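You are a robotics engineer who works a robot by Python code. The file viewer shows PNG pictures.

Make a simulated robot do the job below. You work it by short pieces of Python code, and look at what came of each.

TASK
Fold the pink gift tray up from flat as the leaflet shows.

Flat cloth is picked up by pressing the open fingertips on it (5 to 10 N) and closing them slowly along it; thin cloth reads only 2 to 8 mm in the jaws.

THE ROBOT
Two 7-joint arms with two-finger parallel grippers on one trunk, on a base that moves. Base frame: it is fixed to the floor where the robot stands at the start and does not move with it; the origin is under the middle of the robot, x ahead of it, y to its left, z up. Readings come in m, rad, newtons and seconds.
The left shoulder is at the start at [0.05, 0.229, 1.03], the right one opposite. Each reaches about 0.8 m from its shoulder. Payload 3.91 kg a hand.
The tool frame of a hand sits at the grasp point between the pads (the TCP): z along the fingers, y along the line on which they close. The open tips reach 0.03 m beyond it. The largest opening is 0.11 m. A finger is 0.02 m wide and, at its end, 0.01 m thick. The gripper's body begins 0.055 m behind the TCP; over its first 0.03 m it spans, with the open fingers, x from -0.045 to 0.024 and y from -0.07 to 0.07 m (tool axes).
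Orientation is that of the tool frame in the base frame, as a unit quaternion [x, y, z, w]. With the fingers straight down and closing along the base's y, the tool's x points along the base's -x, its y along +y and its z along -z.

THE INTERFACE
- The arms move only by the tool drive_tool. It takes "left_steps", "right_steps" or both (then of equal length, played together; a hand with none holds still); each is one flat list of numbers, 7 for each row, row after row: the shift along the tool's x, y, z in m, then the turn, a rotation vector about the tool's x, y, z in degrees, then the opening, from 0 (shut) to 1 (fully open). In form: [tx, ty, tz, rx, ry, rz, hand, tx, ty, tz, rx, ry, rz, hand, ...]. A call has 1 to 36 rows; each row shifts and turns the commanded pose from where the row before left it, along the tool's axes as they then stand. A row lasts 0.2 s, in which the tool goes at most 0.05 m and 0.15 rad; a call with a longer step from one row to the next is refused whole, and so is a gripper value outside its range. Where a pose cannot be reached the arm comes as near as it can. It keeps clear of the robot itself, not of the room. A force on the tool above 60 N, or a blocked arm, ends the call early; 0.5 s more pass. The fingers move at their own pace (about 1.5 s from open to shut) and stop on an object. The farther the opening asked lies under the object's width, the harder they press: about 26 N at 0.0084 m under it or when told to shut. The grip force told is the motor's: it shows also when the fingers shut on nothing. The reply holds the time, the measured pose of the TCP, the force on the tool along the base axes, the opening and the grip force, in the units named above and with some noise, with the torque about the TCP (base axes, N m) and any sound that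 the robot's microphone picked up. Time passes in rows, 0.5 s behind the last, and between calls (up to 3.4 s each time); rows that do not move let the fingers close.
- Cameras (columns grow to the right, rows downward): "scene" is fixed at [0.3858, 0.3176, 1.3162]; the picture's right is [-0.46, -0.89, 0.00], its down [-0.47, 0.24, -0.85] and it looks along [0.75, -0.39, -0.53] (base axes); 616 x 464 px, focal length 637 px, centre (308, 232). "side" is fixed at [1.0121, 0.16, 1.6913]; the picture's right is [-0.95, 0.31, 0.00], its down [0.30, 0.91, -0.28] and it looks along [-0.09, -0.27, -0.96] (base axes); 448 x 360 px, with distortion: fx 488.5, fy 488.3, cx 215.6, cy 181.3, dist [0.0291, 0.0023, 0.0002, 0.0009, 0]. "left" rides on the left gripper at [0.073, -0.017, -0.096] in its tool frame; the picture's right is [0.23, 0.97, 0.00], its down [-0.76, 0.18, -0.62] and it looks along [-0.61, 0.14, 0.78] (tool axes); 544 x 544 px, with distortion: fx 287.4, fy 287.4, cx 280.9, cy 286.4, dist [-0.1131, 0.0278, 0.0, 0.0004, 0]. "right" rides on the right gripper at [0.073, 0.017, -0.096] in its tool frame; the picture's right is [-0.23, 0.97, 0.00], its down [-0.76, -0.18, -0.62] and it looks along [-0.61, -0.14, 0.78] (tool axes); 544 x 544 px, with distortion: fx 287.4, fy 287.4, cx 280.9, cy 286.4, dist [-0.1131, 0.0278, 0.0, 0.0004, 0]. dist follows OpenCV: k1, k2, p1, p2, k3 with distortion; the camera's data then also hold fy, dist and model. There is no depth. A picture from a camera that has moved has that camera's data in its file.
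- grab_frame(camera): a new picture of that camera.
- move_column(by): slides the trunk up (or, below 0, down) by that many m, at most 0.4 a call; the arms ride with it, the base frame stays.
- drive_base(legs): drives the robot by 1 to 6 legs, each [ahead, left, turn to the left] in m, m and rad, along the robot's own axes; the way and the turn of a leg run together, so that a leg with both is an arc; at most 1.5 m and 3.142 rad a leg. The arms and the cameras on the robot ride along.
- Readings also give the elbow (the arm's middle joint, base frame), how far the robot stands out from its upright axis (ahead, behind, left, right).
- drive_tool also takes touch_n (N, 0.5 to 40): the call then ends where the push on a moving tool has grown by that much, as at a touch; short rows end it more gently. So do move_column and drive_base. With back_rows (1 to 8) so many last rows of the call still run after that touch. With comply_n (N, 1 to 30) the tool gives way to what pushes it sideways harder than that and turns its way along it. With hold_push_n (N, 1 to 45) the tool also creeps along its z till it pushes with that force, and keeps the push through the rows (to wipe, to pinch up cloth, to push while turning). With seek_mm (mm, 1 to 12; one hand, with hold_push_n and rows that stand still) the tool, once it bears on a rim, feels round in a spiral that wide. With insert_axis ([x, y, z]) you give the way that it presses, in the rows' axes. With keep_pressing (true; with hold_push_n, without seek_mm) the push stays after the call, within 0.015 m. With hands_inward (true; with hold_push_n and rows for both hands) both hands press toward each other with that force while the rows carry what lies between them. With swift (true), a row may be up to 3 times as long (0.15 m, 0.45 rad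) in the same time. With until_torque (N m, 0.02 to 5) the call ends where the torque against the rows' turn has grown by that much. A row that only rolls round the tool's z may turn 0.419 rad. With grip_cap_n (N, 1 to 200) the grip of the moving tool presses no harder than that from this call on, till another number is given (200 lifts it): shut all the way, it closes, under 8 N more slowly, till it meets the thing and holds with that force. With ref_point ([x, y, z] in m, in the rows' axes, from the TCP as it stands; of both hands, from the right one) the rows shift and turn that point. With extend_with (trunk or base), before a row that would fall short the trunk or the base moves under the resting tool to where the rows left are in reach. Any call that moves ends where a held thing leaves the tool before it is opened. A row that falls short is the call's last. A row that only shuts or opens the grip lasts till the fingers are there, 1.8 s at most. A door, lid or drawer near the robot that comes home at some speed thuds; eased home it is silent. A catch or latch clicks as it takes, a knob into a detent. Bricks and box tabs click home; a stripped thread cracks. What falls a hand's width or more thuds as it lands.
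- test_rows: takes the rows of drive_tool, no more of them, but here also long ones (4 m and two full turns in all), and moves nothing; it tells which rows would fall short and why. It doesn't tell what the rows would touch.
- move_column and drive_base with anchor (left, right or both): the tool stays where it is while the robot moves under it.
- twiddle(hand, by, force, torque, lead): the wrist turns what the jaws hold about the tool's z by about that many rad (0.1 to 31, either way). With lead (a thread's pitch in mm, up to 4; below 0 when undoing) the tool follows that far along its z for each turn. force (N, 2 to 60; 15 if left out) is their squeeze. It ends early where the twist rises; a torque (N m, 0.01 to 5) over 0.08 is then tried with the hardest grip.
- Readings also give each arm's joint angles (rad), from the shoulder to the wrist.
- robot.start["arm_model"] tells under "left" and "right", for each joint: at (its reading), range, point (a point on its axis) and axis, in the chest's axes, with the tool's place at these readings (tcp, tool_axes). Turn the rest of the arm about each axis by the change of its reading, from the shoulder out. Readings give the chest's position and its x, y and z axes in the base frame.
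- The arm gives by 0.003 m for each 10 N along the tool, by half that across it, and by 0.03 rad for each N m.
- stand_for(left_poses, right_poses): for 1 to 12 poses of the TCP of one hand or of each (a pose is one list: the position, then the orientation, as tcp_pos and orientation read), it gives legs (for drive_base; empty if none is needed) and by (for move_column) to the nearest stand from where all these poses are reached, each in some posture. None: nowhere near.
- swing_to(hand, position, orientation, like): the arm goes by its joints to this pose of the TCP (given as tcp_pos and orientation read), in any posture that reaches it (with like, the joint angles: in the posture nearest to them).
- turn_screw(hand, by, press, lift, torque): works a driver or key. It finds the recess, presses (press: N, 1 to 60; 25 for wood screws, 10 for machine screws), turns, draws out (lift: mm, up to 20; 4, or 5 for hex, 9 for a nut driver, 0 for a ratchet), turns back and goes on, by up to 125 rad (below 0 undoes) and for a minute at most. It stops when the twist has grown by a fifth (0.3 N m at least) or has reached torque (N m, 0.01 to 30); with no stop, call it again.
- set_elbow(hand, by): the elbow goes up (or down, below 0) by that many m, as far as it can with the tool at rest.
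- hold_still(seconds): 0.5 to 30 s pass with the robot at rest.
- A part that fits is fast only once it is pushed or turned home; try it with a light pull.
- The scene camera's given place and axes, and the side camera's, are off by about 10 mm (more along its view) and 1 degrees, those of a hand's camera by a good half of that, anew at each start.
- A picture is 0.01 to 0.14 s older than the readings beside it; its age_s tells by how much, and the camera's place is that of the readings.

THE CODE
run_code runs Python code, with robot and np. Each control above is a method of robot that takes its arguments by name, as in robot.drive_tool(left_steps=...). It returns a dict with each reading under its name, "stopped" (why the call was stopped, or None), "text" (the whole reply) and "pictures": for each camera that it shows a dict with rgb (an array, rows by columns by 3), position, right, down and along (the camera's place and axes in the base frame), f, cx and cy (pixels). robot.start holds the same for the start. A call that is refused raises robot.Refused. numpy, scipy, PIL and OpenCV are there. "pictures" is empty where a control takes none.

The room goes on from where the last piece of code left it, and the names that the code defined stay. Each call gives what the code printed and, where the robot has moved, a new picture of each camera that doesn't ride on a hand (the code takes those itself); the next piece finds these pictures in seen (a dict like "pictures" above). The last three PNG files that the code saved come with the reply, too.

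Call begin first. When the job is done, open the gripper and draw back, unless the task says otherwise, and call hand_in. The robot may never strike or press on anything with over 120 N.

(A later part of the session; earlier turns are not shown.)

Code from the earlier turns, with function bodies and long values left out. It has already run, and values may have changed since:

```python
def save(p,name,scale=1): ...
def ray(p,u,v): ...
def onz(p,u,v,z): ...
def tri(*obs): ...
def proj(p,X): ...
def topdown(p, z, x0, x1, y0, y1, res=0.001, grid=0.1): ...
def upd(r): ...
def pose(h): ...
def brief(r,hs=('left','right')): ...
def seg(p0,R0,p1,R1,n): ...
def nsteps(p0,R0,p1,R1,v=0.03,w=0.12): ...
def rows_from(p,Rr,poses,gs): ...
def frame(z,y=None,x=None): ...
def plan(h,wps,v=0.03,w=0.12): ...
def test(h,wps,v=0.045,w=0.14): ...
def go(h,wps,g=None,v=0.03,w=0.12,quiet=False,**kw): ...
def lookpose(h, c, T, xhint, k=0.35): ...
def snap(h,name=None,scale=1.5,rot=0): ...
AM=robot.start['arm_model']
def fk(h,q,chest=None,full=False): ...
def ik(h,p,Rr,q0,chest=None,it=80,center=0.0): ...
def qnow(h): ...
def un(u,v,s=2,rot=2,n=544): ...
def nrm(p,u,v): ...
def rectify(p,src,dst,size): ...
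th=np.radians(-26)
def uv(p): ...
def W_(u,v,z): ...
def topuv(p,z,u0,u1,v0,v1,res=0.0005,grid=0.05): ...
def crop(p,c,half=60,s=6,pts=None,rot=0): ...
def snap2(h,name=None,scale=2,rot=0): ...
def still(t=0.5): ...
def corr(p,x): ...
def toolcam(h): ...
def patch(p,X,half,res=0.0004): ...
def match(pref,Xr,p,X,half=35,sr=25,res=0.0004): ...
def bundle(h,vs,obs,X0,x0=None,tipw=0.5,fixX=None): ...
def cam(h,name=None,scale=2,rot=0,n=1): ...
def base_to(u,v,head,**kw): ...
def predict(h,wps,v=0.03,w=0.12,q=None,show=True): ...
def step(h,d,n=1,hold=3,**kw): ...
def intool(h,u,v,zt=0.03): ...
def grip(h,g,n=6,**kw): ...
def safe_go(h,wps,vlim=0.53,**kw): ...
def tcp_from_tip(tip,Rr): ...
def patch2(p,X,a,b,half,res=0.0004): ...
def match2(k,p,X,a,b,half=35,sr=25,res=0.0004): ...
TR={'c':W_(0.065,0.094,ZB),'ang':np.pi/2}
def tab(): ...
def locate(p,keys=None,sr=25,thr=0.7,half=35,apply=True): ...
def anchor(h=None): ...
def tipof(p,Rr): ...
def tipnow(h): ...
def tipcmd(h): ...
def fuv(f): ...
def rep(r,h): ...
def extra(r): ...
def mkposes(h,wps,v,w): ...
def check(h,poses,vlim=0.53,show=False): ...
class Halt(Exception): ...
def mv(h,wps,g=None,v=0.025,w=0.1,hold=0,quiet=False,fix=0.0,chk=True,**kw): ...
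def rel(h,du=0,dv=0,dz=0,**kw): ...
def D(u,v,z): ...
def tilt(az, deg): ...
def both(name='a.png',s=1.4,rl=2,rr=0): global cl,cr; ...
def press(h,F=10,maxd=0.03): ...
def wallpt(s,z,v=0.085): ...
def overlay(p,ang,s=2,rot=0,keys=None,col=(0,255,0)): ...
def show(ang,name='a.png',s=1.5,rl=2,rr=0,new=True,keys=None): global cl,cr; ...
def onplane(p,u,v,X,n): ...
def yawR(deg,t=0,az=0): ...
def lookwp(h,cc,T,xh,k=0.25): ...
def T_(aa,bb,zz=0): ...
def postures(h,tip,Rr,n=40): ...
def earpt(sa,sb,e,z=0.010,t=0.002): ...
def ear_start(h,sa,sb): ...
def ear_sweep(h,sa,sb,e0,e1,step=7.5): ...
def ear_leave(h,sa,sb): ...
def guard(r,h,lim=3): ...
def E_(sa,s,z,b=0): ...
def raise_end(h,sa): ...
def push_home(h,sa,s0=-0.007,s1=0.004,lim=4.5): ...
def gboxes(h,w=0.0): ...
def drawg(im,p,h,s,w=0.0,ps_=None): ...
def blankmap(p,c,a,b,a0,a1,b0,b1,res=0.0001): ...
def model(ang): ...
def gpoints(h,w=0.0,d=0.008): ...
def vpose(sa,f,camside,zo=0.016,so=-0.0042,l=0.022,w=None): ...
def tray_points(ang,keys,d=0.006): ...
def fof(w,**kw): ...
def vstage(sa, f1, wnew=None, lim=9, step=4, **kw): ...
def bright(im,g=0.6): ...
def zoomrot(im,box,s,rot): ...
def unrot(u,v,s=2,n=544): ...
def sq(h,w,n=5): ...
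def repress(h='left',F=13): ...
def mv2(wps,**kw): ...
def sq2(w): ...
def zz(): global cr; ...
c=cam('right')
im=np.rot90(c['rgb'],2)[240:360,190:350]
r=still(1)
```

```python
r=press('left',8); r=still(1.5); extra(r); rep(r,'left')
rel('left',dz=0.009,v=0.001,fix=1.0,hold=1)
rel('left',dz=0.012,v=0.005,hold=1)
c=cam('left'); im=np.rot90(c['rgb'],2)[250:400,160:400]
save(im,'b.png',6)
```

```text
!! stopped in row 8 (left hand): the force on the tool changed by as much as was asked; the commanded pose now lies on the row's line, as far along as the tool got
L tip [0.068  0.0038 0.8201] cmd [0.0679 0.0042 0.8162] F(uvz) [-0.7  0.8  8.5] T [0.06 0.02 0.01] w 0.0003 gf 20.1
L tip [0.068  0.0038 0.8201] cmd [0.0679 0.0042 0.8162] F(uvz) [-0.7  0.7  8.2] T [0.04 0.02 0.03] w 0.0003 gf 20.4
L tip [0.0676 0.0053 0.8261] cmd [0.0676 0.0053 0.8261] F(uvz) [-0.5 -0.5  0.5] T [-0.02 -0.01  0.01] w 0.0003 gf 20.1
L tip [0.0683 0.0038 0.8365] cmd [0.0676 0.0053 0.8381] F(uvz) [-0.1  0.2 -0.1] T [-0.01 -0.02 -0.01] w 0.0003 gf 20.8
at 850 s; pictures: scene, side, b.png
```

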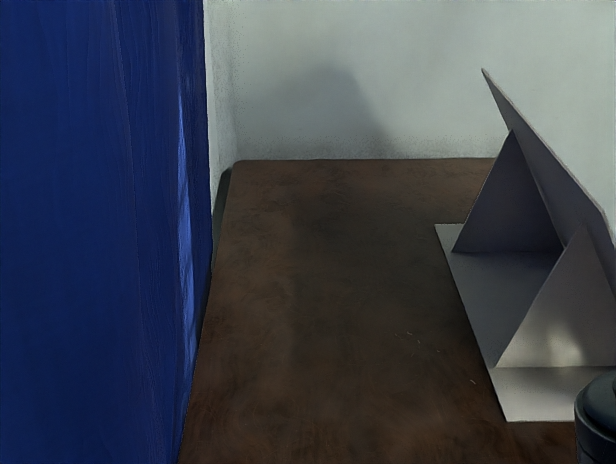

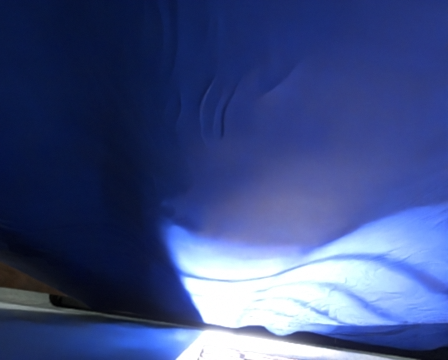

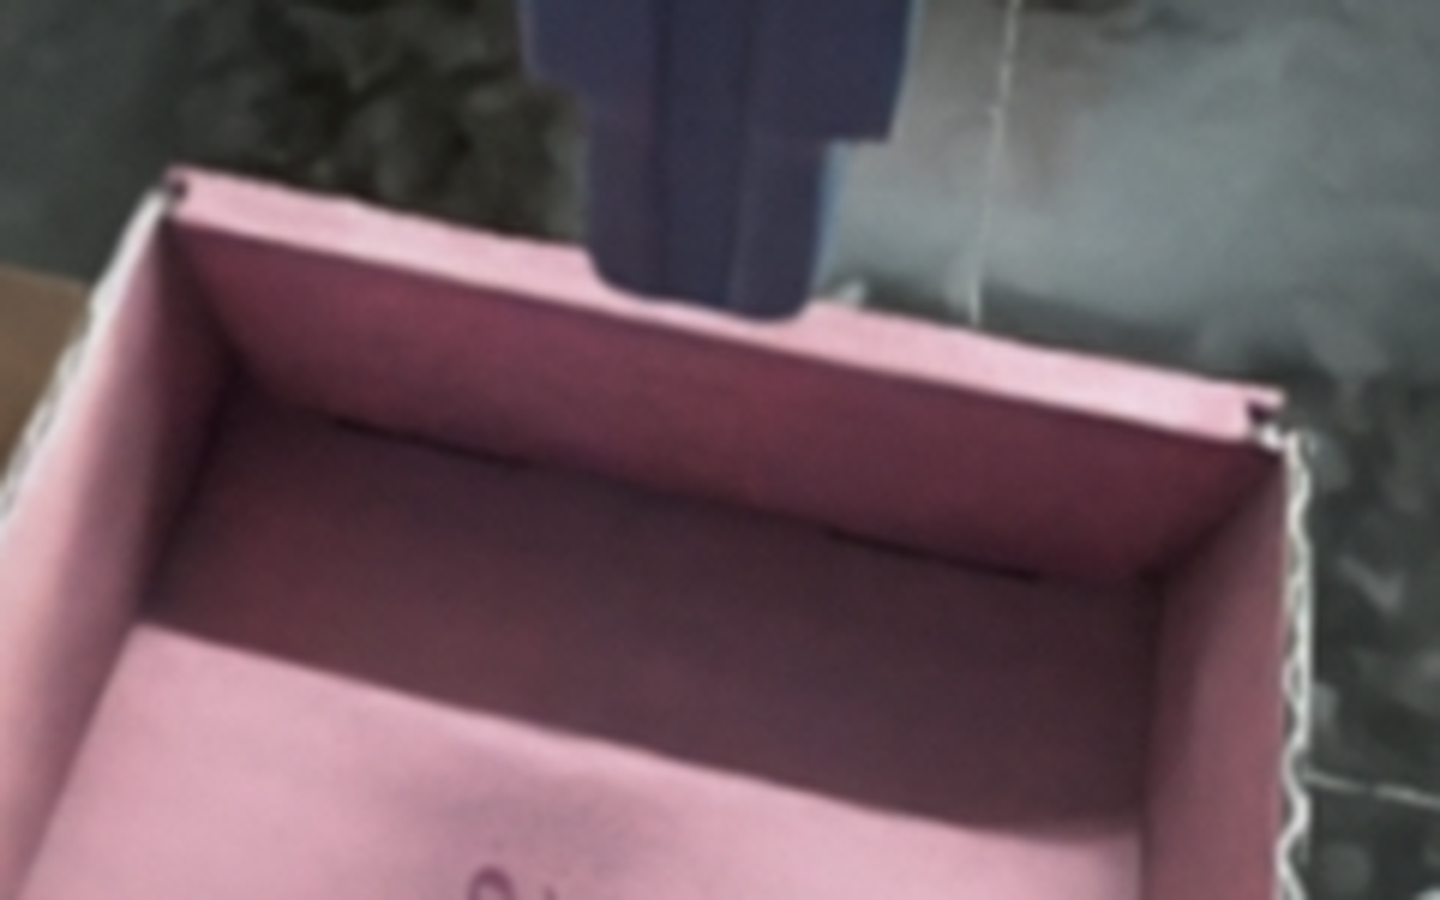

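```python
r=still(0.5); print(r['text'])
```

```text
t: 850.6
left_tcp_pos: [0.468, -0.2466, 0.8665]
left_orientation: [0.848, 0.53, -0.001, 0.002]
left_contact_force: [0.0, -0.3, -0.6]
left_mean force: [-0.12, -0.07, 0.16]
left_ft_torque: [0.01, -0.01, -0.01]
left_grip_width: 0.0003
left_grasp_force: 20.5
left_joint angles: [1.183, 0.328, -1.408, 1.606, 1.204, -1.609, -0.33]
left_elbow: [0.4871, 0.0544, 1.0546]
right_tcp_pos: [0.3596, -0.3733, 0.9129]
right_orientation: [-0.528, 0.793, 0.081, 0.292]
right_contact_force: [-1.2, 0.0, -0.4]
right_mean force: [0.2, -0.48, 0.03]
right_ft_torque: [-0.01, 0.02, 0.0]
right_grip_width: 0.11
right_grasp_force: 0.1
right_joint angles: [1.552, 1.023, -1.88, 2.1, 1.576, -0.7, -0.628]
right_elbow: [0.0482, -0.6159, 1.1515]
trunk travel left (down, up): [-0.382, 0.121]
robot x, y, heading: [0.0578, -0.0815, -0.456]
stands out: [0.5, 0.295, 0.371, 0.55]
chest position: [0.0544, -0.0788, 1.1635]
chest axes: [[0.8982, -0.4395, 0.0], [0.4395, 0.8982, 0.0], [0.0, 0.0, 1.0]]
at 851 s; pictures: scene, side
```

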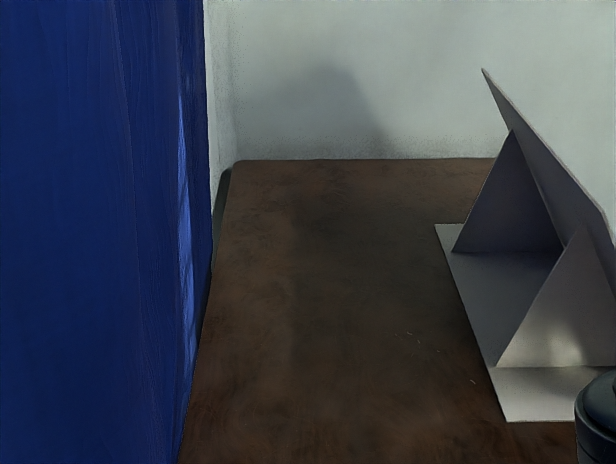

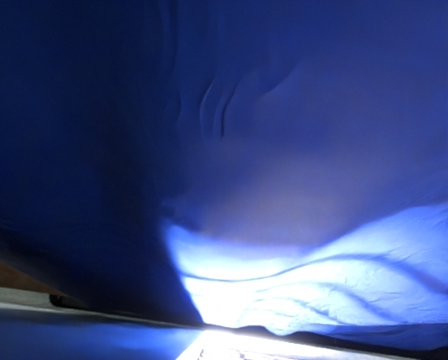

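```python
def carry_wps(lean=25,uc=0.38,vc=0.435,angf=7,a0=-0.01,off=np.zeros(3)):
    def tp(u,v,ang,z):
        t=np.radians(ang);return np.array([u+a0*np.cos(t)+0.0592*np.sin(t),v+a0*np.sin(t)-0.0592*np.cos(t),z])-off
    Rr=lambda ang:yawR(ang+180,lean,ang)
    return [(tp(0.069,0.083,-90,0.86),Rr(-90)),(tp(0.069,0.083,-90,0.796),Rr(-90)),(tp(0.069,0.083,-90,0.88),Rr(-90)),
            (tp(0.07,0.25,-70,0.88),Rr(-70)),(tp(0.12,0.40,-30,0.88),Rr(-30)),(tp(0.22,0.43,angf,0.87),Rr(angf)),(tp(uc,vc,angf,0.84),Rr(angf)),(tp(uc,vc,angf,0.796),Rr(angf))]
def simpath(h,wps,off=np.zeros(3)):
    q=qnow(h);rg=np.array(AM[h]['range'])
    for k in range(1,len(wps)+1):
        n0=len(mkposes(h,wps[:k-1],0.03,0.12)) if k>1 else 0
        ps=mkposes(h,wps[:k],0.03,0.12)[n0:];em=0;ev=-1
        for a,A in ps:
            q,e1,e2=ik(h,a,A,q,it=30);em=max(em,e1+0.3*e2);el=uv(fk(h,q,full=True)[2][3])+off;ev=max(ev,el[1])
        print(k,'err %.4f'%em,'elbow',el.round(3),'vmax %.3f'%ev,'q',q.round(2),'mg',np.minimum(q-rg[:,0],rg[:,1]-q).min().round(2))
for off in (np.zeros(3),np.array([0.073,0.068,0])):
  for lean in (25,35):
    print('off',off,'lean',lean); simpath('left',carry_wps(lean=lean,off=off),off)
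```

```text
off [0. 0. 0.] lean 25
1 err 0.0000 elbow [-0.156  0.437  1.052] vmax 0.437 q [ 0.96  0.92 -1.19  2.04  1.42 -1.24 -0.55] mg 0.47
2 err 0.0000 elbow [-0.163  0.43   1.029] vmax 0.435 q [ 0.85  0.88 -1.26  1.95  1.32 -1.13 -0.63] mg 0.57
3 err 0.0000 elbow [-0.153  0.438  1.059] vmax 0.438 q [ 0.99  0.92 -1.17  2.06  1.45 -1.28 -0.53] mg 0.45
4 err 0.0000 elbow [-0.261  0.503  1.12 ] vmax 0.503 q [ 0.86  1.37 -1.09  2.09  1.59 -1.08 -0.6 ] mg 0.42
5 err 0.0000 elbow [-0.275  0.507  1.132] vmax 0.507 q [ 0.86  1.43 -1.07  1.88  1.47 -0.97 -0.11] mg 0.63
6 err 0.0000 elbow [-0.161  0.45   1.077] vmax 0.502 q [ 1.04  0.98 -1.08  1.43  1.06 -1.18  0.54] mg 0.82
7 err 0.0452 elbow [-0.028  0.264  1.102] vmax 0.433 q [ 1.34  0.26 -1.16  0.03  1.25 -0.94 -0.14] mg 0.0
8 err 0.0601 elbow [-0.035  0.262  1.076] vmax 0.263 q [ 1.26  0.26 -1.29  0.03  1.41 -0.86 -0.14] mg 0.0
off [0. 0. 0.] lean 35
1 err 0.0000 elbow [-0.181  0.451  1.048] vmax 0.451 q [ 0.85  0.99 -1.13  2.02  1.55 -1.09 -0.72] mg 0.49
2 err 0.0000 elbow [-0.186  0.442  1.025] vmax 0.449 q [ 0.76  0.94 -1.19  1.91  1.48 -0.98 -0.82] mg 0.61
3 err 0.0000 elbow [-0.179  0.453  1.055] vmax 0.453 q [ 0.89  1.   -1.11  2.04  1.58 -1.12 -0.7 ] mg 0.47
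4 err 0.0000 elbow [-0.283  0.508  1.13 ] vmax 0.508 q [ 0.73  1.45 -1.03  2.06  1.79 -0.88 -0.82] mg 0.45
5 err 0.0000 elbow [-0.299  0.511  1.148] vmax 0.511 q [ 0.72  1.53 -1.04  1.92  1.54 -0.68 -0.18] mg 0.59
6 err 0.0000 elbow [-0.188  0.463  1.067] vmax 0.508 q [ 0.9   1.05 -1.    1.57  0.9  -1.03  0.66] mg 0.94
7 err 0.0101 elbow [-0.03   0.268  1.098] vmax 0.448 q [ 1.32  0.27 -1.    0.03  1.17 -0.74 -0.19] mg 0.0
8 err 0.0304 elbow [-0.038  0.265  1.067] vmax 0.266 q [ 1.23  0.27 -1.3   0.03  1.49 -0.66 -0.19] mg 0.0
off [0.073 0.068 0.   ] lean 25
1 err 0.0000 elbow [-0.064  0.476  1.028] vmax 0.476 q [ 0.92  0.79 -1.28  2.26  1.19 -1.28 -0.2 ] mg 0.25
2 err 0.0000 elbow [-0.08   0.473  1.005] vmax 0.475 q [ 0.81  0.77 -1.36  2.16  1.06 -1.16 -0.27] mg 0.36
3 err 0.0000 elbow [-0.059  0.475  1.035] vmax 0.475 q [ 0.96  0.78 -1.25  2.29  1.24 -1.31 -0.17] mg 0.23
4 err 0.0000 elbow [-0.192  0.571  1.117] vmax 0.571 q [ 0.82  1.38 -1.14  2.42  1.35 -1.04 -0.23] mg 0.1
5 err 0.0000 elbow [-0.229  0.58   1.152] vmax 0.580 q [ 0.8   1.55 -1.12  2.25  1.25 -0.92  0.25] mg 0.26
6 err 0.0000 elbow [-0.118  0.535  1.075] vmax 0.577 q [ 0.93  1.08 -1.07  1.85  0.95 -1.28  0.86] mg 0.67
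7 err 0.0000 elbow [-0.008  0.429  1.059] vmax 0.523 q [ 1.13  0.59 -1.1   0.95  0.97 -1.13  0.45] mg 0.87
8 err 0.0000 elbow [-0.007  0.416  1.043] vmax 0.423 q [ 1.08  0.55 -1.11  0.85  0.96 -1.04  0.42] mg 0.82
off [0.073 0.068 0.   ] lean 35
1 err 0.0000 elbow [-0.096  0.5    1.026] vmax 0.500 q [ 0.82  0.9  -1.22  2.26  1.25 -1.07 -0.35] mg 0.25
2 err 0.0000 elbow [-0.109  0.494  1.004] vmax 0.499 q [ 0.71  0.87 -1.29  2.14  1.15 -0.95 -0.44] mg 0.37
3 err 0.0000 elbow [-0.092  0.501  1.033] vmax 0.501 q [ 0.86  0.9  -1.2   2.29  1.3  -1.11 -0.32] mg 0.22
4 err 0.0000 elbow [-0.221  0.578  1.138] vmax 0.578 q [ 0.69  1.5  -1.11  2.4   1.46 -0.76 -0.42] mg 0.12
5 err 0.0000 elbow [-0.252  0.581  1.175] vmax 0.581 q [ 0.68  1.66 -1.13  2.29  1.14 -0.6   0.29] mg 0.22
6 err 0.0000 elbow [-0.14   0.544  1.072] vmax 0.580 q [ 0.82  1.14 -1.05  1.96  0.73 -1.15  0.99] mg 0.56
7 err 0.0000 elbow [-0.033  0.452  1.043] vmax 0.533 q [ 1.03  0.69 -1.07  1.15  0.81 -1.    0.6 ] mg 1.01
8 err 0.0000 elbow [-0.033  0.441  1.027] vmax 0.447 q [ 0.98  0.64 -1.09  1.06  0.79 -0.9   0.6 ] mg 1.02
at 851 s; pictures: none, as the robot has not moved
```

```python
wps=carry_wps(lean=25)
rel('left',dz=0.025,v=0.015)
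mv('left',[wps[0]],g=0.22,v=0.02,w=0.08,hold=2)
mv('left',[(wps[0][0]-np.array([0,0,0.028]),None)],v=0.01,hold=2)
both('a.png',1.5,rr=2)
```

```text
L tip [0.0684 0.0043 0.8635] cmd [0.0676 0.0053 0.8631] F(uvz) [1.  0.5 0.6] T [0.06 0.03 0.03] w 0.0003 gf 20.1
L tip [0.0103 0.093  0.861 ] cmd [0.0098 0.093  0.86  ] F(uvz) [-1.  -0.1  0.3] T [0. 0. 0.] w 0.0242 gf 0.1
L tip [0.0095 0.0942 0.8323] cmd [0.0098 0.093  0.832 ] F(uvz) [ 0.2 -0.1 -0.2] T [0.02 0.01 0.06] w 0.0242 gf 0.0
at 854 s; pictures: scene, side, a.png
```

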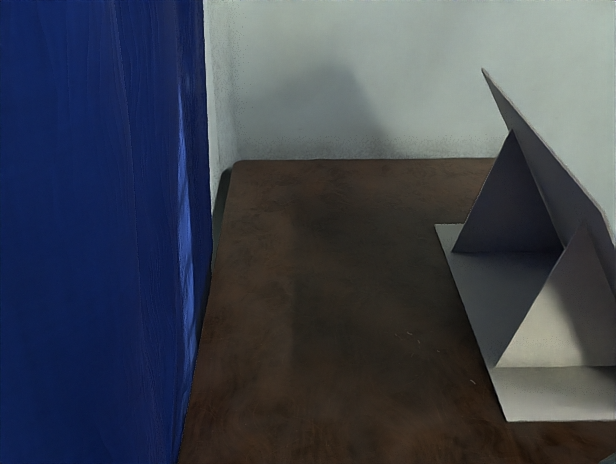

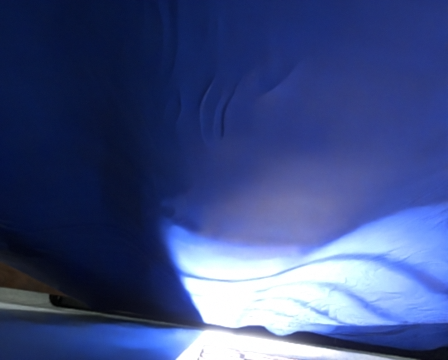

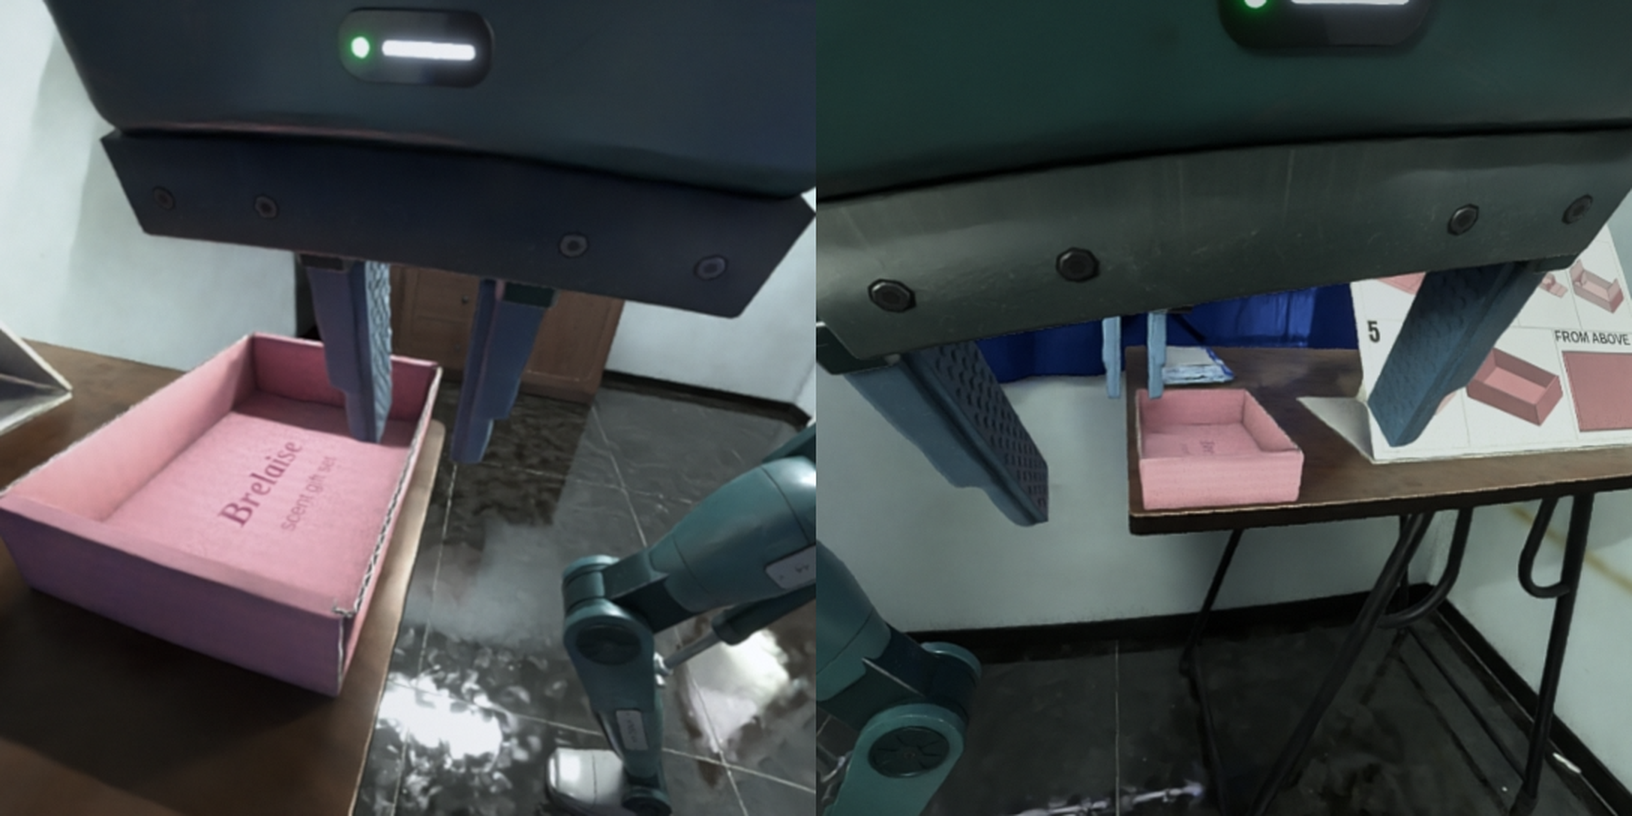

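```python
r=mv('left',[(np.array([0.0103,0.093,0.797]),None)],v=0.005,hold=1,touch_n=4)
assert not r['stopped']
sq('left',0.008,n=4)
grip('left',0.0,n=6,grip_cap_n=15)
r=rel('left',dz=0.015,v=0.003,hold=2)
both('a.png',1.5,rr=2)
```

```text
L tip [0.0111 0.0915 0.795 ] cmd [0.0103 0.093  0.797 ] F(uvz) [-0.3  0.2  0.1] T [0.   0.01 0.01] w 0.0242 gf 0.0
L tip [0.011  0.0915 0.795 ] cmd [0.0103 0.093  0.797 ] F(uvz) [0.3 0.1 0.1] T [-0.01 -0.02  0.03] w 0.0077 gf 0.1
grip 0.0011 15.7 [-0.14, -0.19, 0.91] None
L tip [0.0094 0.0915 0.8102] cmd [0.0103 0.093  0.812 ] F(uvz) [ 0.1 -0.1  0. ] T [-0.   -0.01 -0.03] w 0.0011 gf 15.3
at 861 s; pictures: scene, side, a.png
```

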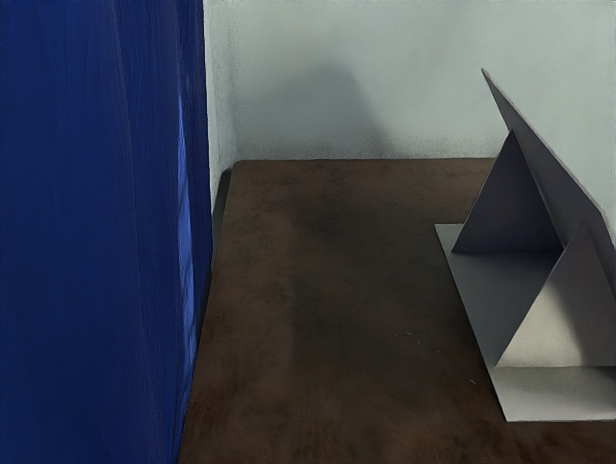

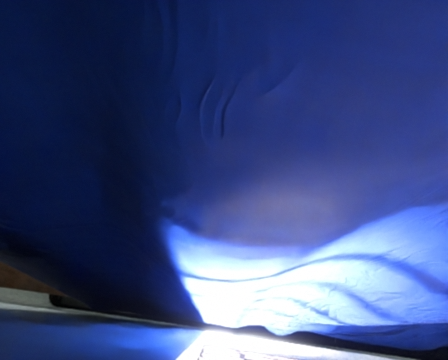

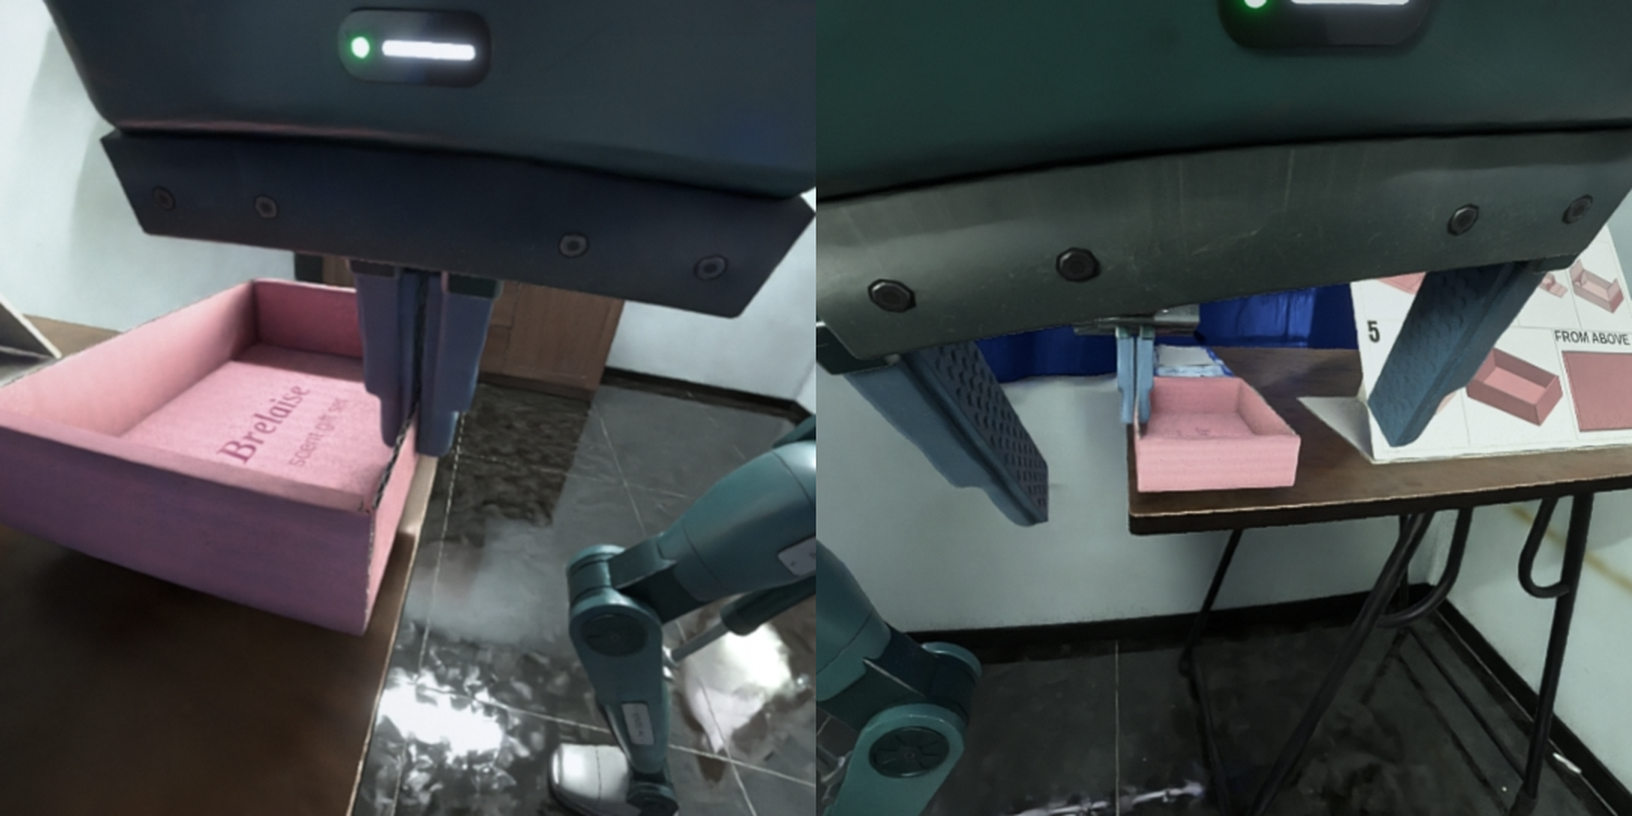

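```python
def tpw(u,v,ang,z,lean=25,a0=-0.01):
    t=np.radians(ang);return (np.array([u+a0*np.cos(t)+0.0592*np.sin(t),v+a0*np.sin(t)-0.0592*np.cos(t),z]),yawR(ang+180,lean,ang))
path=[tpw(0.069,0.083,-90,0.87),tpw(0.075,0.17,-75,0.87),tpw(0.085,0.26,-55,0.87),tpw(0.15,0.385,-25,0.87),tpw(0.24,0.43,0,0.87),tpw(0.27,0.435,7,0.86)]
simpath('left',path)
r=mv('left',path[:2],v=0.015,w=0.07,hold=1); print(uv(r['left_elbow']))
both('a.png',1.5,rr=2)
```

```text
1 err 0.0000 elbow [-0.154  0.438  1.055] vmax 0.438 q [ 0.97  0.92 -1.18  2.06  1.43 -1.27 -0.54] mg 0.46
2 err 0.0000 elbow [-0.209  0.478  1.081] vmax 0.478 q [ 0.9   1.15 -1.13  2.11  1.44 -1.15 -0.44] mg 0.4
3 err 0.0000 elbow [-0.252  0.5    1.11 ] vmax 0.500 q [ 0.85  1.33 -1.1   2.11  1.42 -1.03 -0.24] mg 0.4
4 err 0.0000 elbow [-0.241  0.496  1.106] vmax 0.500 q [ 0.89  1.29 -1.06  1.81  1.34 -1.03  0.06] mg 0.7
5 err 0.0000 elbow [-0.154  0.446  1.075] vmax 0.487 q [ 1.05  0.96 -1.06  1.35  1.13 -1.16  0.35] mg 0.85
6 err 0.0000 elbow [-0.121  0.416  1.069] vmax 0.432 q [ 1.1   0.82 -1.07  1.13  1.06 -1.15  0.4 ] mg 0.85
L tip [0.0162 0.1626 0.8712] cmd [0.0152 0.1643 0.87  ] F(uvz) [ 0.5 -0.8 -0.3] T [ 0.03 -0.02  0.  ] w 0.0011 gf 15.8
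[-0.2096  0.4756  1.0791]
at 863 s; pictures: scene, side, a.png
```

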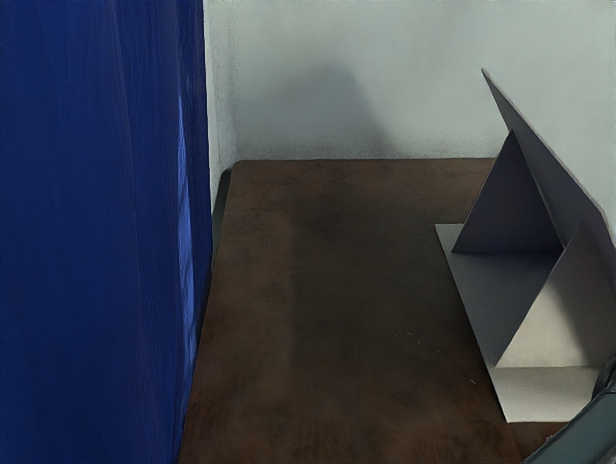

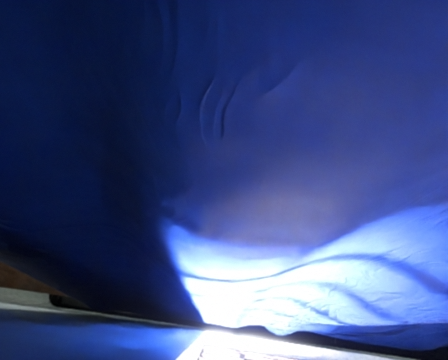

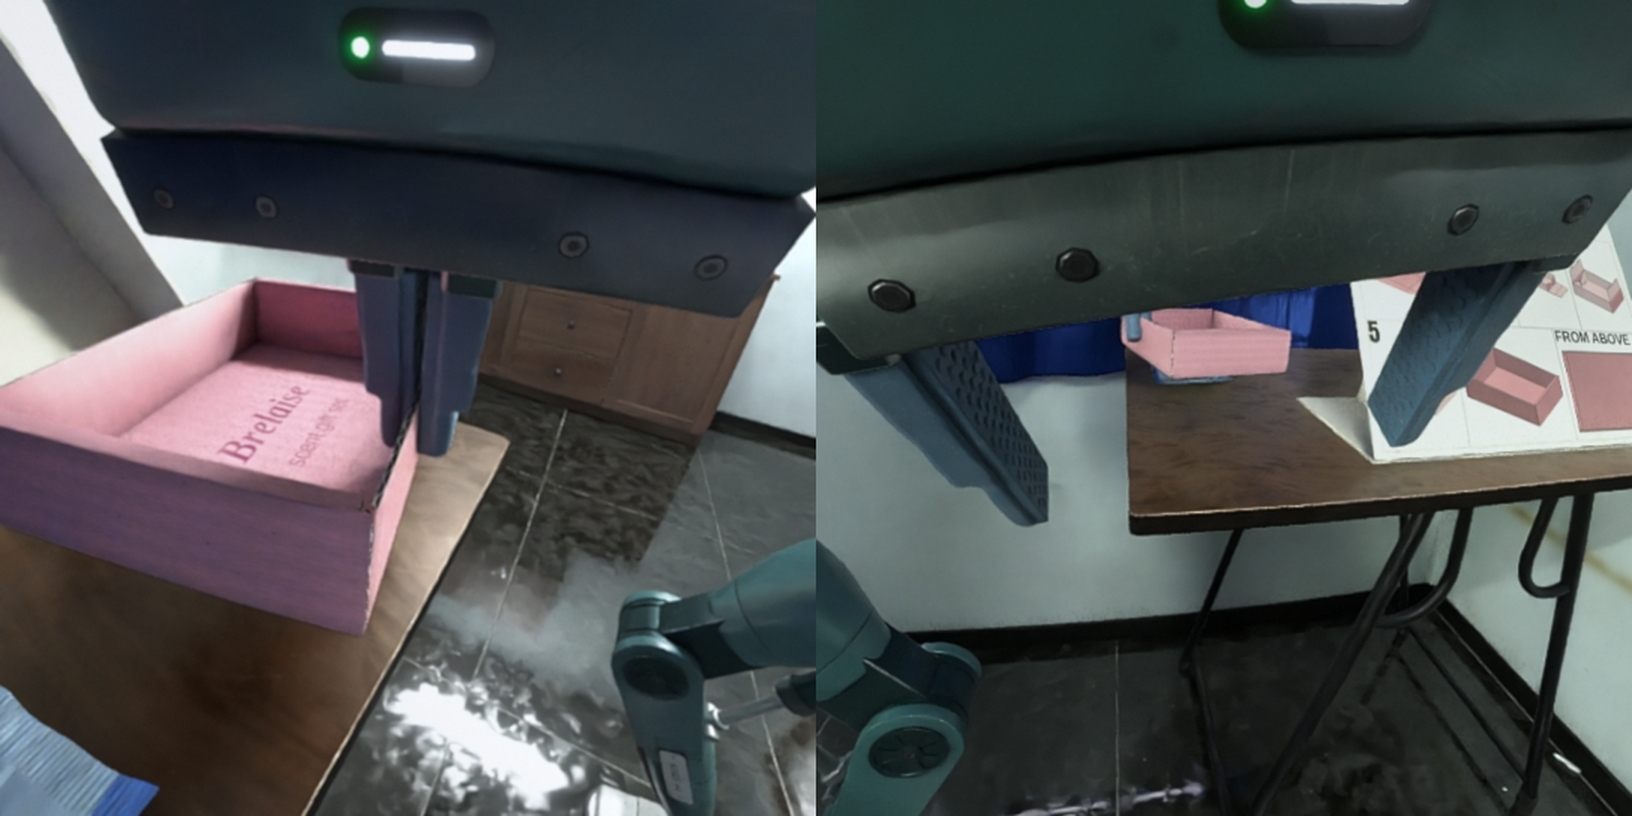

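```python
r=mv('left',path[2:4],v=0.015,w=0.07,hold=1); print(uv(r['left_elbow']))
r=mv('left',path[4:],v=0.015,w=0.07,hold=1); print(uv(r['left_elbow']))
both('a.png',1.5,rr=2)
```

```text
L tip [0.1165 0.333  0.8694] cmd [0.1159 0.3356 0.87  ] F(uvz) [-0.3 -0.6  0.1] T [-0.    0.03 -0.01] w 0.0011 gf 15.5
[-0.2402  0.4947  1.1029]
L tip [0.2673 0.3744 0.8592] cmd [0.2673 0.375  0.86  ] F(uvz) [-0.9 -0.7  0.1] T [-0.03  0.02  0.  ] w 0.0011 gf 14.7
[-0.1175  0.4156  1.0667]
at 869 s; pictures: scene, side, a.png
```

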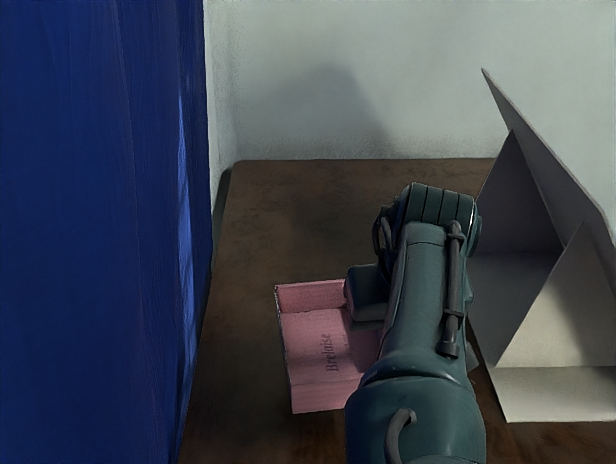

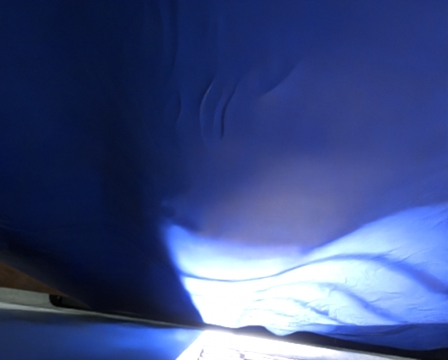

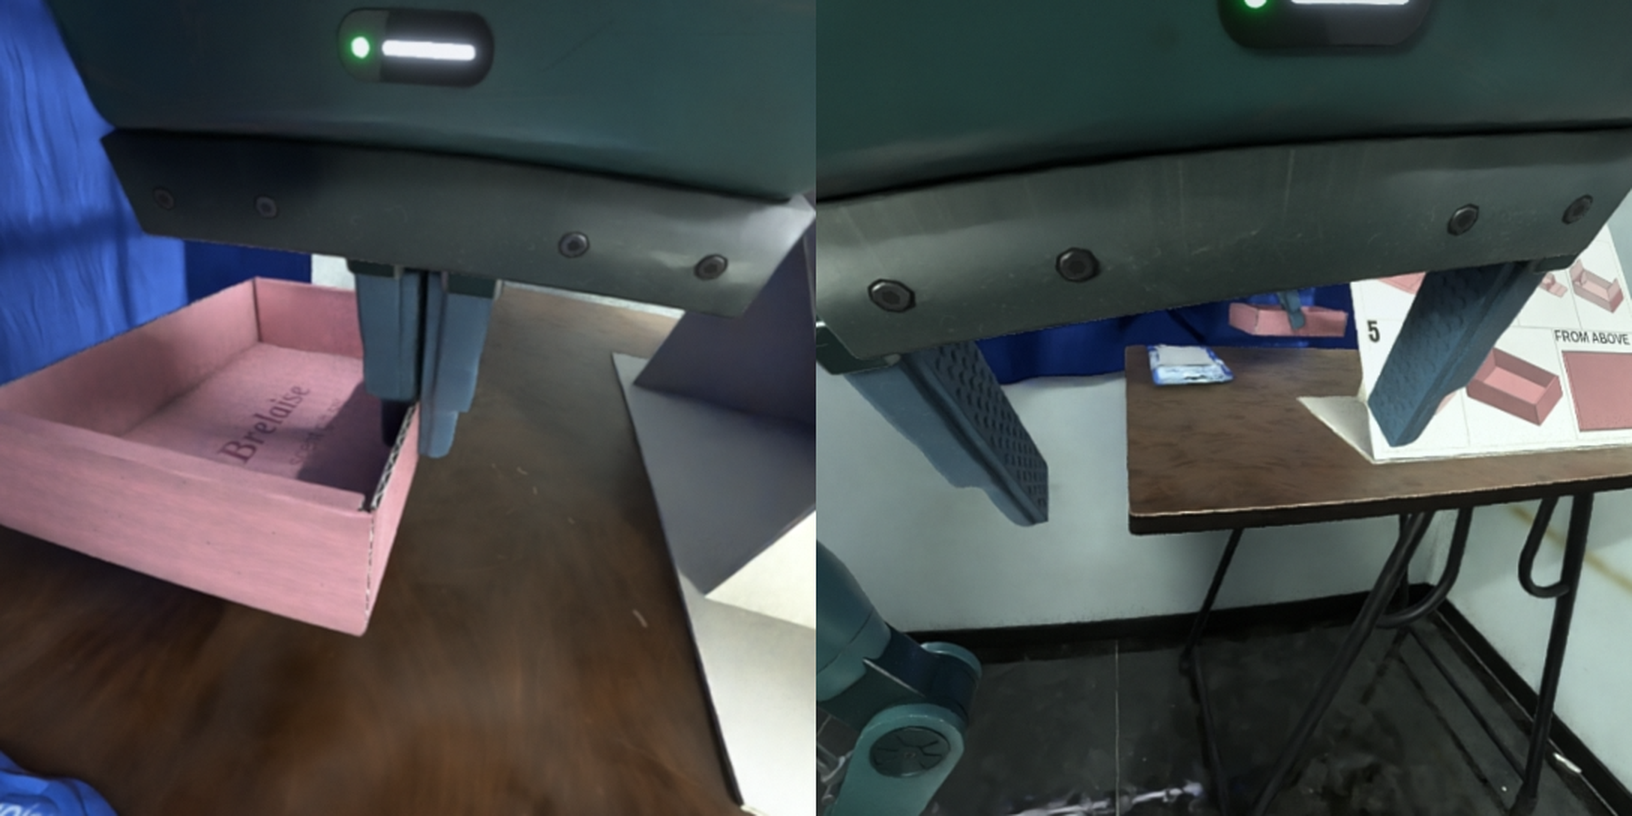

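```python
simpath('left',[tpw(0.39-0.073,0.435-0.01,7,0.84),tpw(0.39-0.073,0.435-0.01,7,0.795)])
r=base_to(-0.30,-0.018,th); extra(r); anchor(); rep(r,'left')
r=mv('left',[tpw(0.39,0.435,7,0.812)],v=0.01,w=0.05,hold=2); print(uv(r['left_elbow']))
both('a.png',1.5,rr=2)
```

```text
1 err 0.0000 elbow [-0.077  0.363  1.065] vmax 0.392 q [ 1.17  0.6  -1.07  0.76  1.05 -1.09  0.24] mg 0.73
2 err 0.0000 elbow [-0.073  0.346  1.05 ] vmax 0.355 q [ 1.12  0.54 -1.07  0.63  1.06 -0.98  0.19] mg 0.6
base [-0.3068 -0.0196  0.    ] -0.456 None
L tip [0.3423 0.3839 0.8587] cmd [0.3423 0.3839 0.8587] F(uvz) [-0.3  0.4 -0.4] T [-0.04 -0.02  0.03] w 0.0011 gf 15.6
L tip [0.3884 0.3755 0.8115] cmd [0.3873 0.375  0.812 ] F(uvz) [ 0.1  0.3 -0.3] T [0.   0.04 0.  ] w 0.0011 gf 15.8
[-0.0023  0.3613  1.0546]
at 873 s; pictures: scene, side, a.png
```

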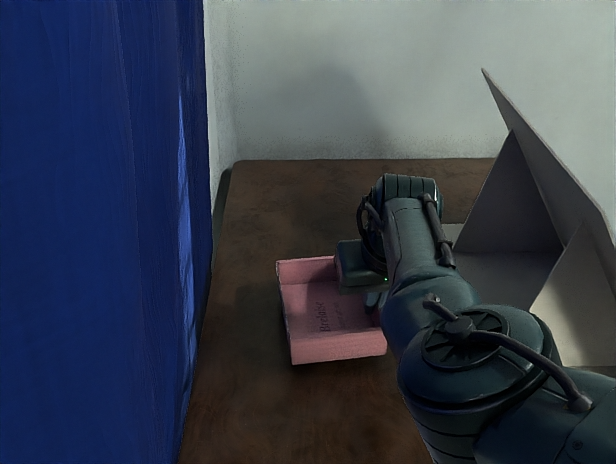

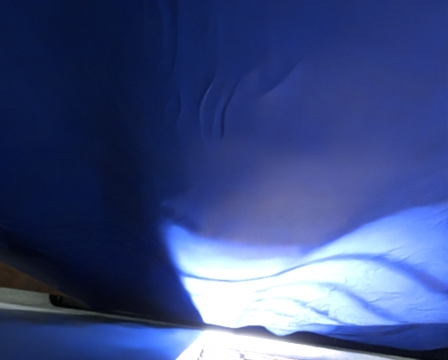

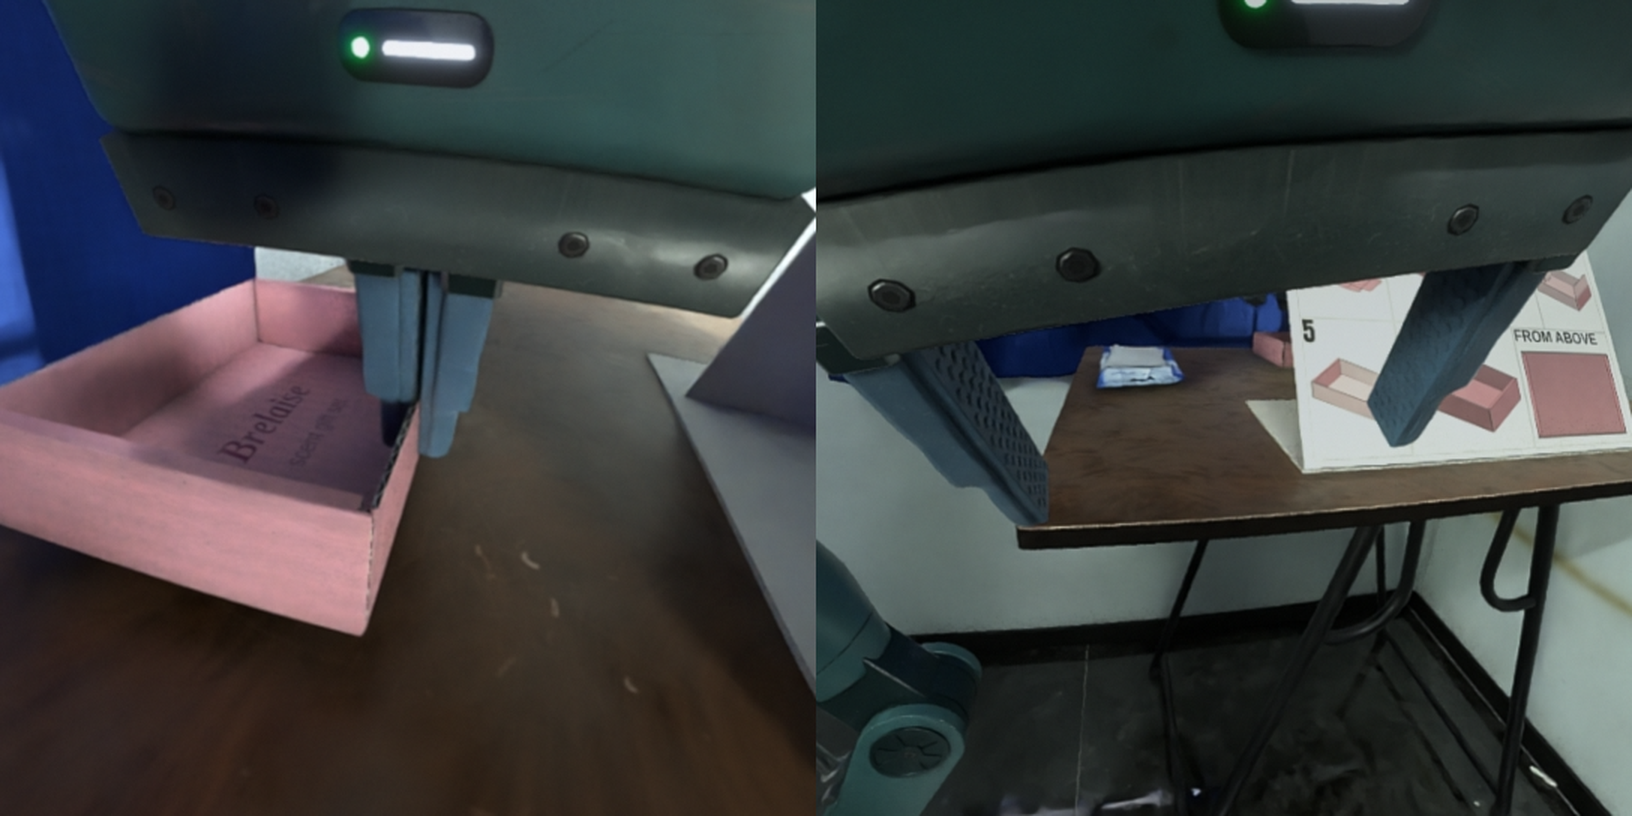

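```python
r=rel('left',dz=-0.017,v=0.002,touch_n=2.5,hold=1)
r=still(0.6); rep(r,'left')
grip('left',0.22,n=5,grip_cap_n=200)
r=rel('left',dz=0.05,v=0.007,hold=1); extra(r)
both('a.png',1.5,rr=2)
```

```text
L tip [0.3876 0.3751 0.796 ] cmd [0.3873 0.375  0.795 ] F(uvz) [-0.5 -0.7  1.5] T [0.1  0.09 0.06] w 0.0011 gf 15.7
L tip [0.3875 0.3753 0.7958] cmd [0.3873 0.375  0.795 ] F(uvz) [ 0.4 -0.3  1. ] T [0.09 0.09 0.01] w 0.0011 gf 15.4
grip 0.0244 0.1 [0.06, 0.14, -0.02] None
L tip [0.3875 0.3761 0.8464] cmd [0.3873 0.375  0.845 ] F(uvz) [ 0.6 -1.   0.2] T [ 0.01 -0.    0.02] w 0.0244 gf 0.0
at 879 s; pictures: scene, side, a.png
```

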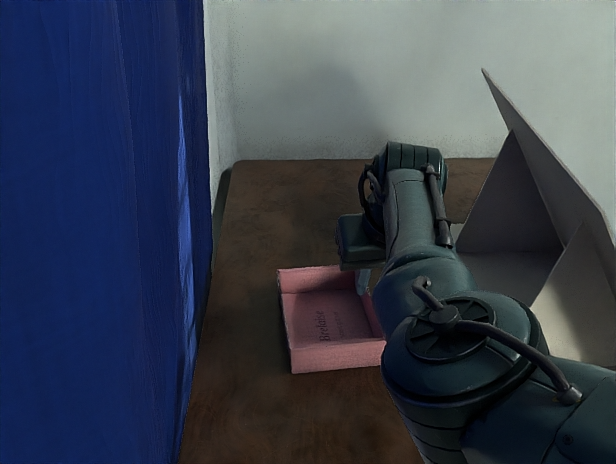

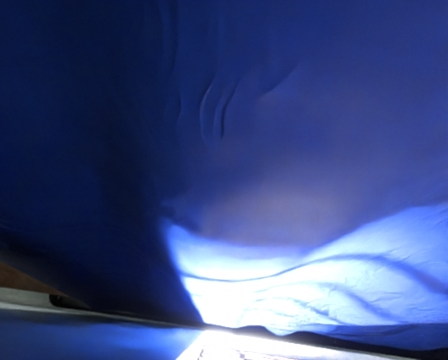

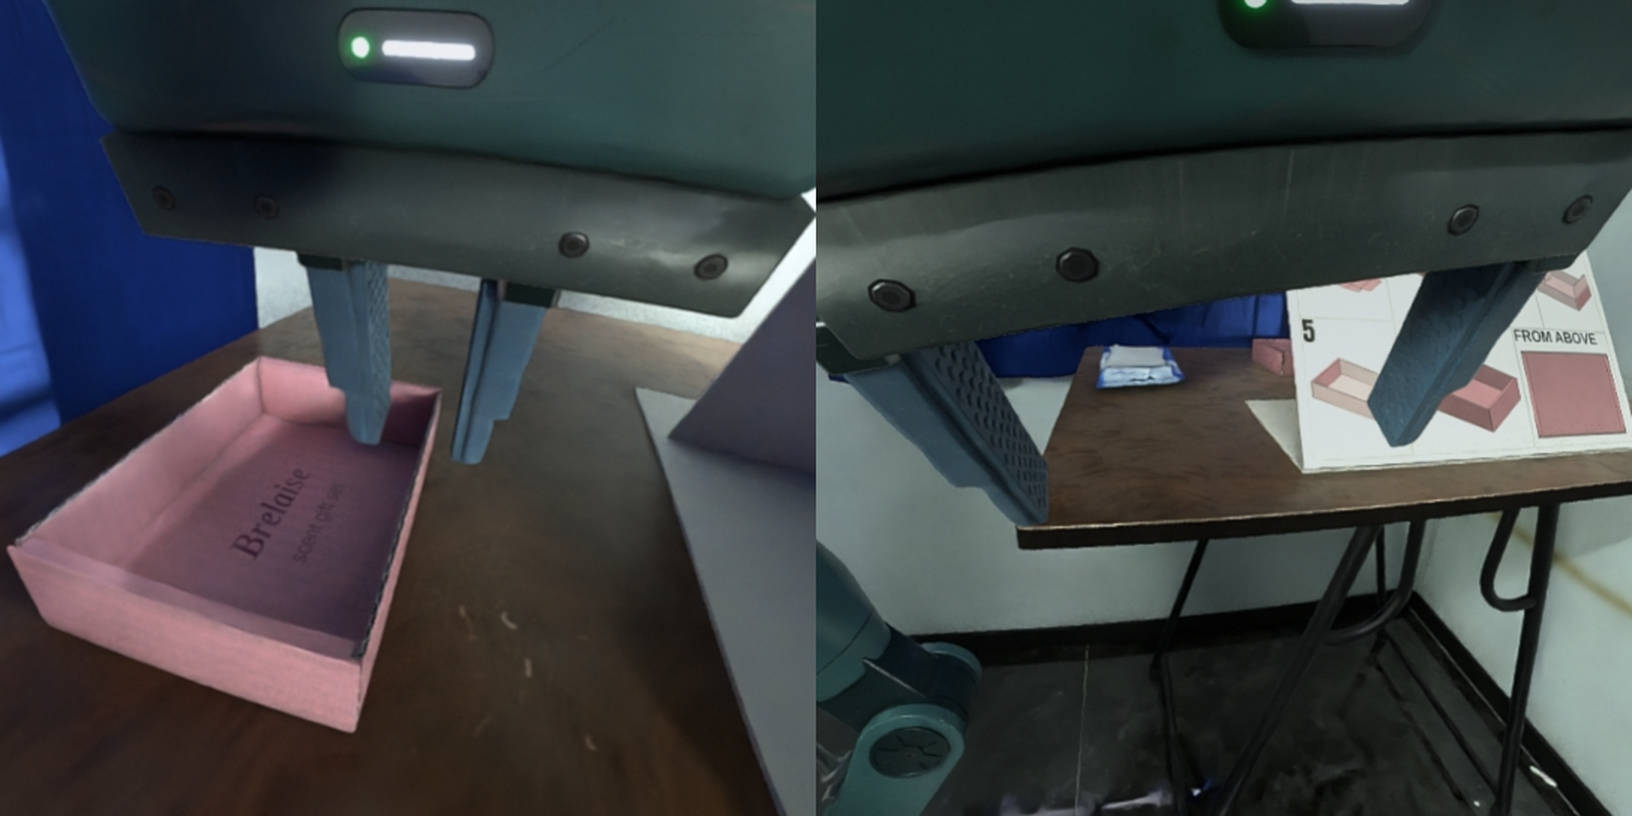

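```python
wp=[(np.array([0.385,0.39,0.90]),None),(np.array([0.385,0.435,0.90]),yawR(187,8,7))]
simpath('left',wp)
wp2=[(np.array([0.385,0.39,0.90]),None),(np.array([0.40,0.43,0.90]),yawR(187,18,7))]
simpath('left',wp2)
```

```text
1 err 0.0000 elbow [-0.008  0.39   1.087] vmax 0.390 q [ 1.24  0.67 -1.02  0.85  1.05 -1.21  0.23] mg 0.79
2 err 0.0439 elbow [0.045 0.304 1.146] vmax 0.364 q [ 1.49  0.36 -1.06  0.03  1.08 -1.37 -0.21] mg 0.0
1 err 0.0000 elbow [-0.008  0.39   1.087] vmax 0.390 q [ 1.24  0.67 -1.02  0.85  1.05 -1.21  0.23] mg 0.79
2 err 0.0154 elbow [0.045 0.304 1.141] vmax 0.363 q [ 1.47  0.36 -1.03  0.03  1.12 -1.19 -0.22] mg 0.0
at 879 s; pictures: none, as the robot has not moved
```

```python
r=mv('left',[(np.array([0.385,0.385,0.90]),None)],v=0.015)
r=mv('left',[(np.array([0.365,0.425,0.895]),yawR(187,20,7))],g=1.0,v=0.012,w=0.05,hold=4); print(uv(r['left_elbow']))
c=cam('left'); save(np.rot90(c['rgb'],2),'a.png',2.2)
```

```text
L tip [0.3845 0.3861 0.9008] cmd [0.385 0.385 0.9  ] F(uvz) [-0.6 -0.2 -0.5] T [-0.02  0.01  0.  ] w 0.0244 gf 0.1
L tip [0.3644 0.4252 0.8946] cmd [0.365 0.425 0.895] F(uvz) [-0.2  0.   0. ] T [0.   0.01 0.  ] w 0.1098 gf 0.0
[-0.012   0.3925  1.0981]
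at 882 s; pictures: scene, side, a.png
```

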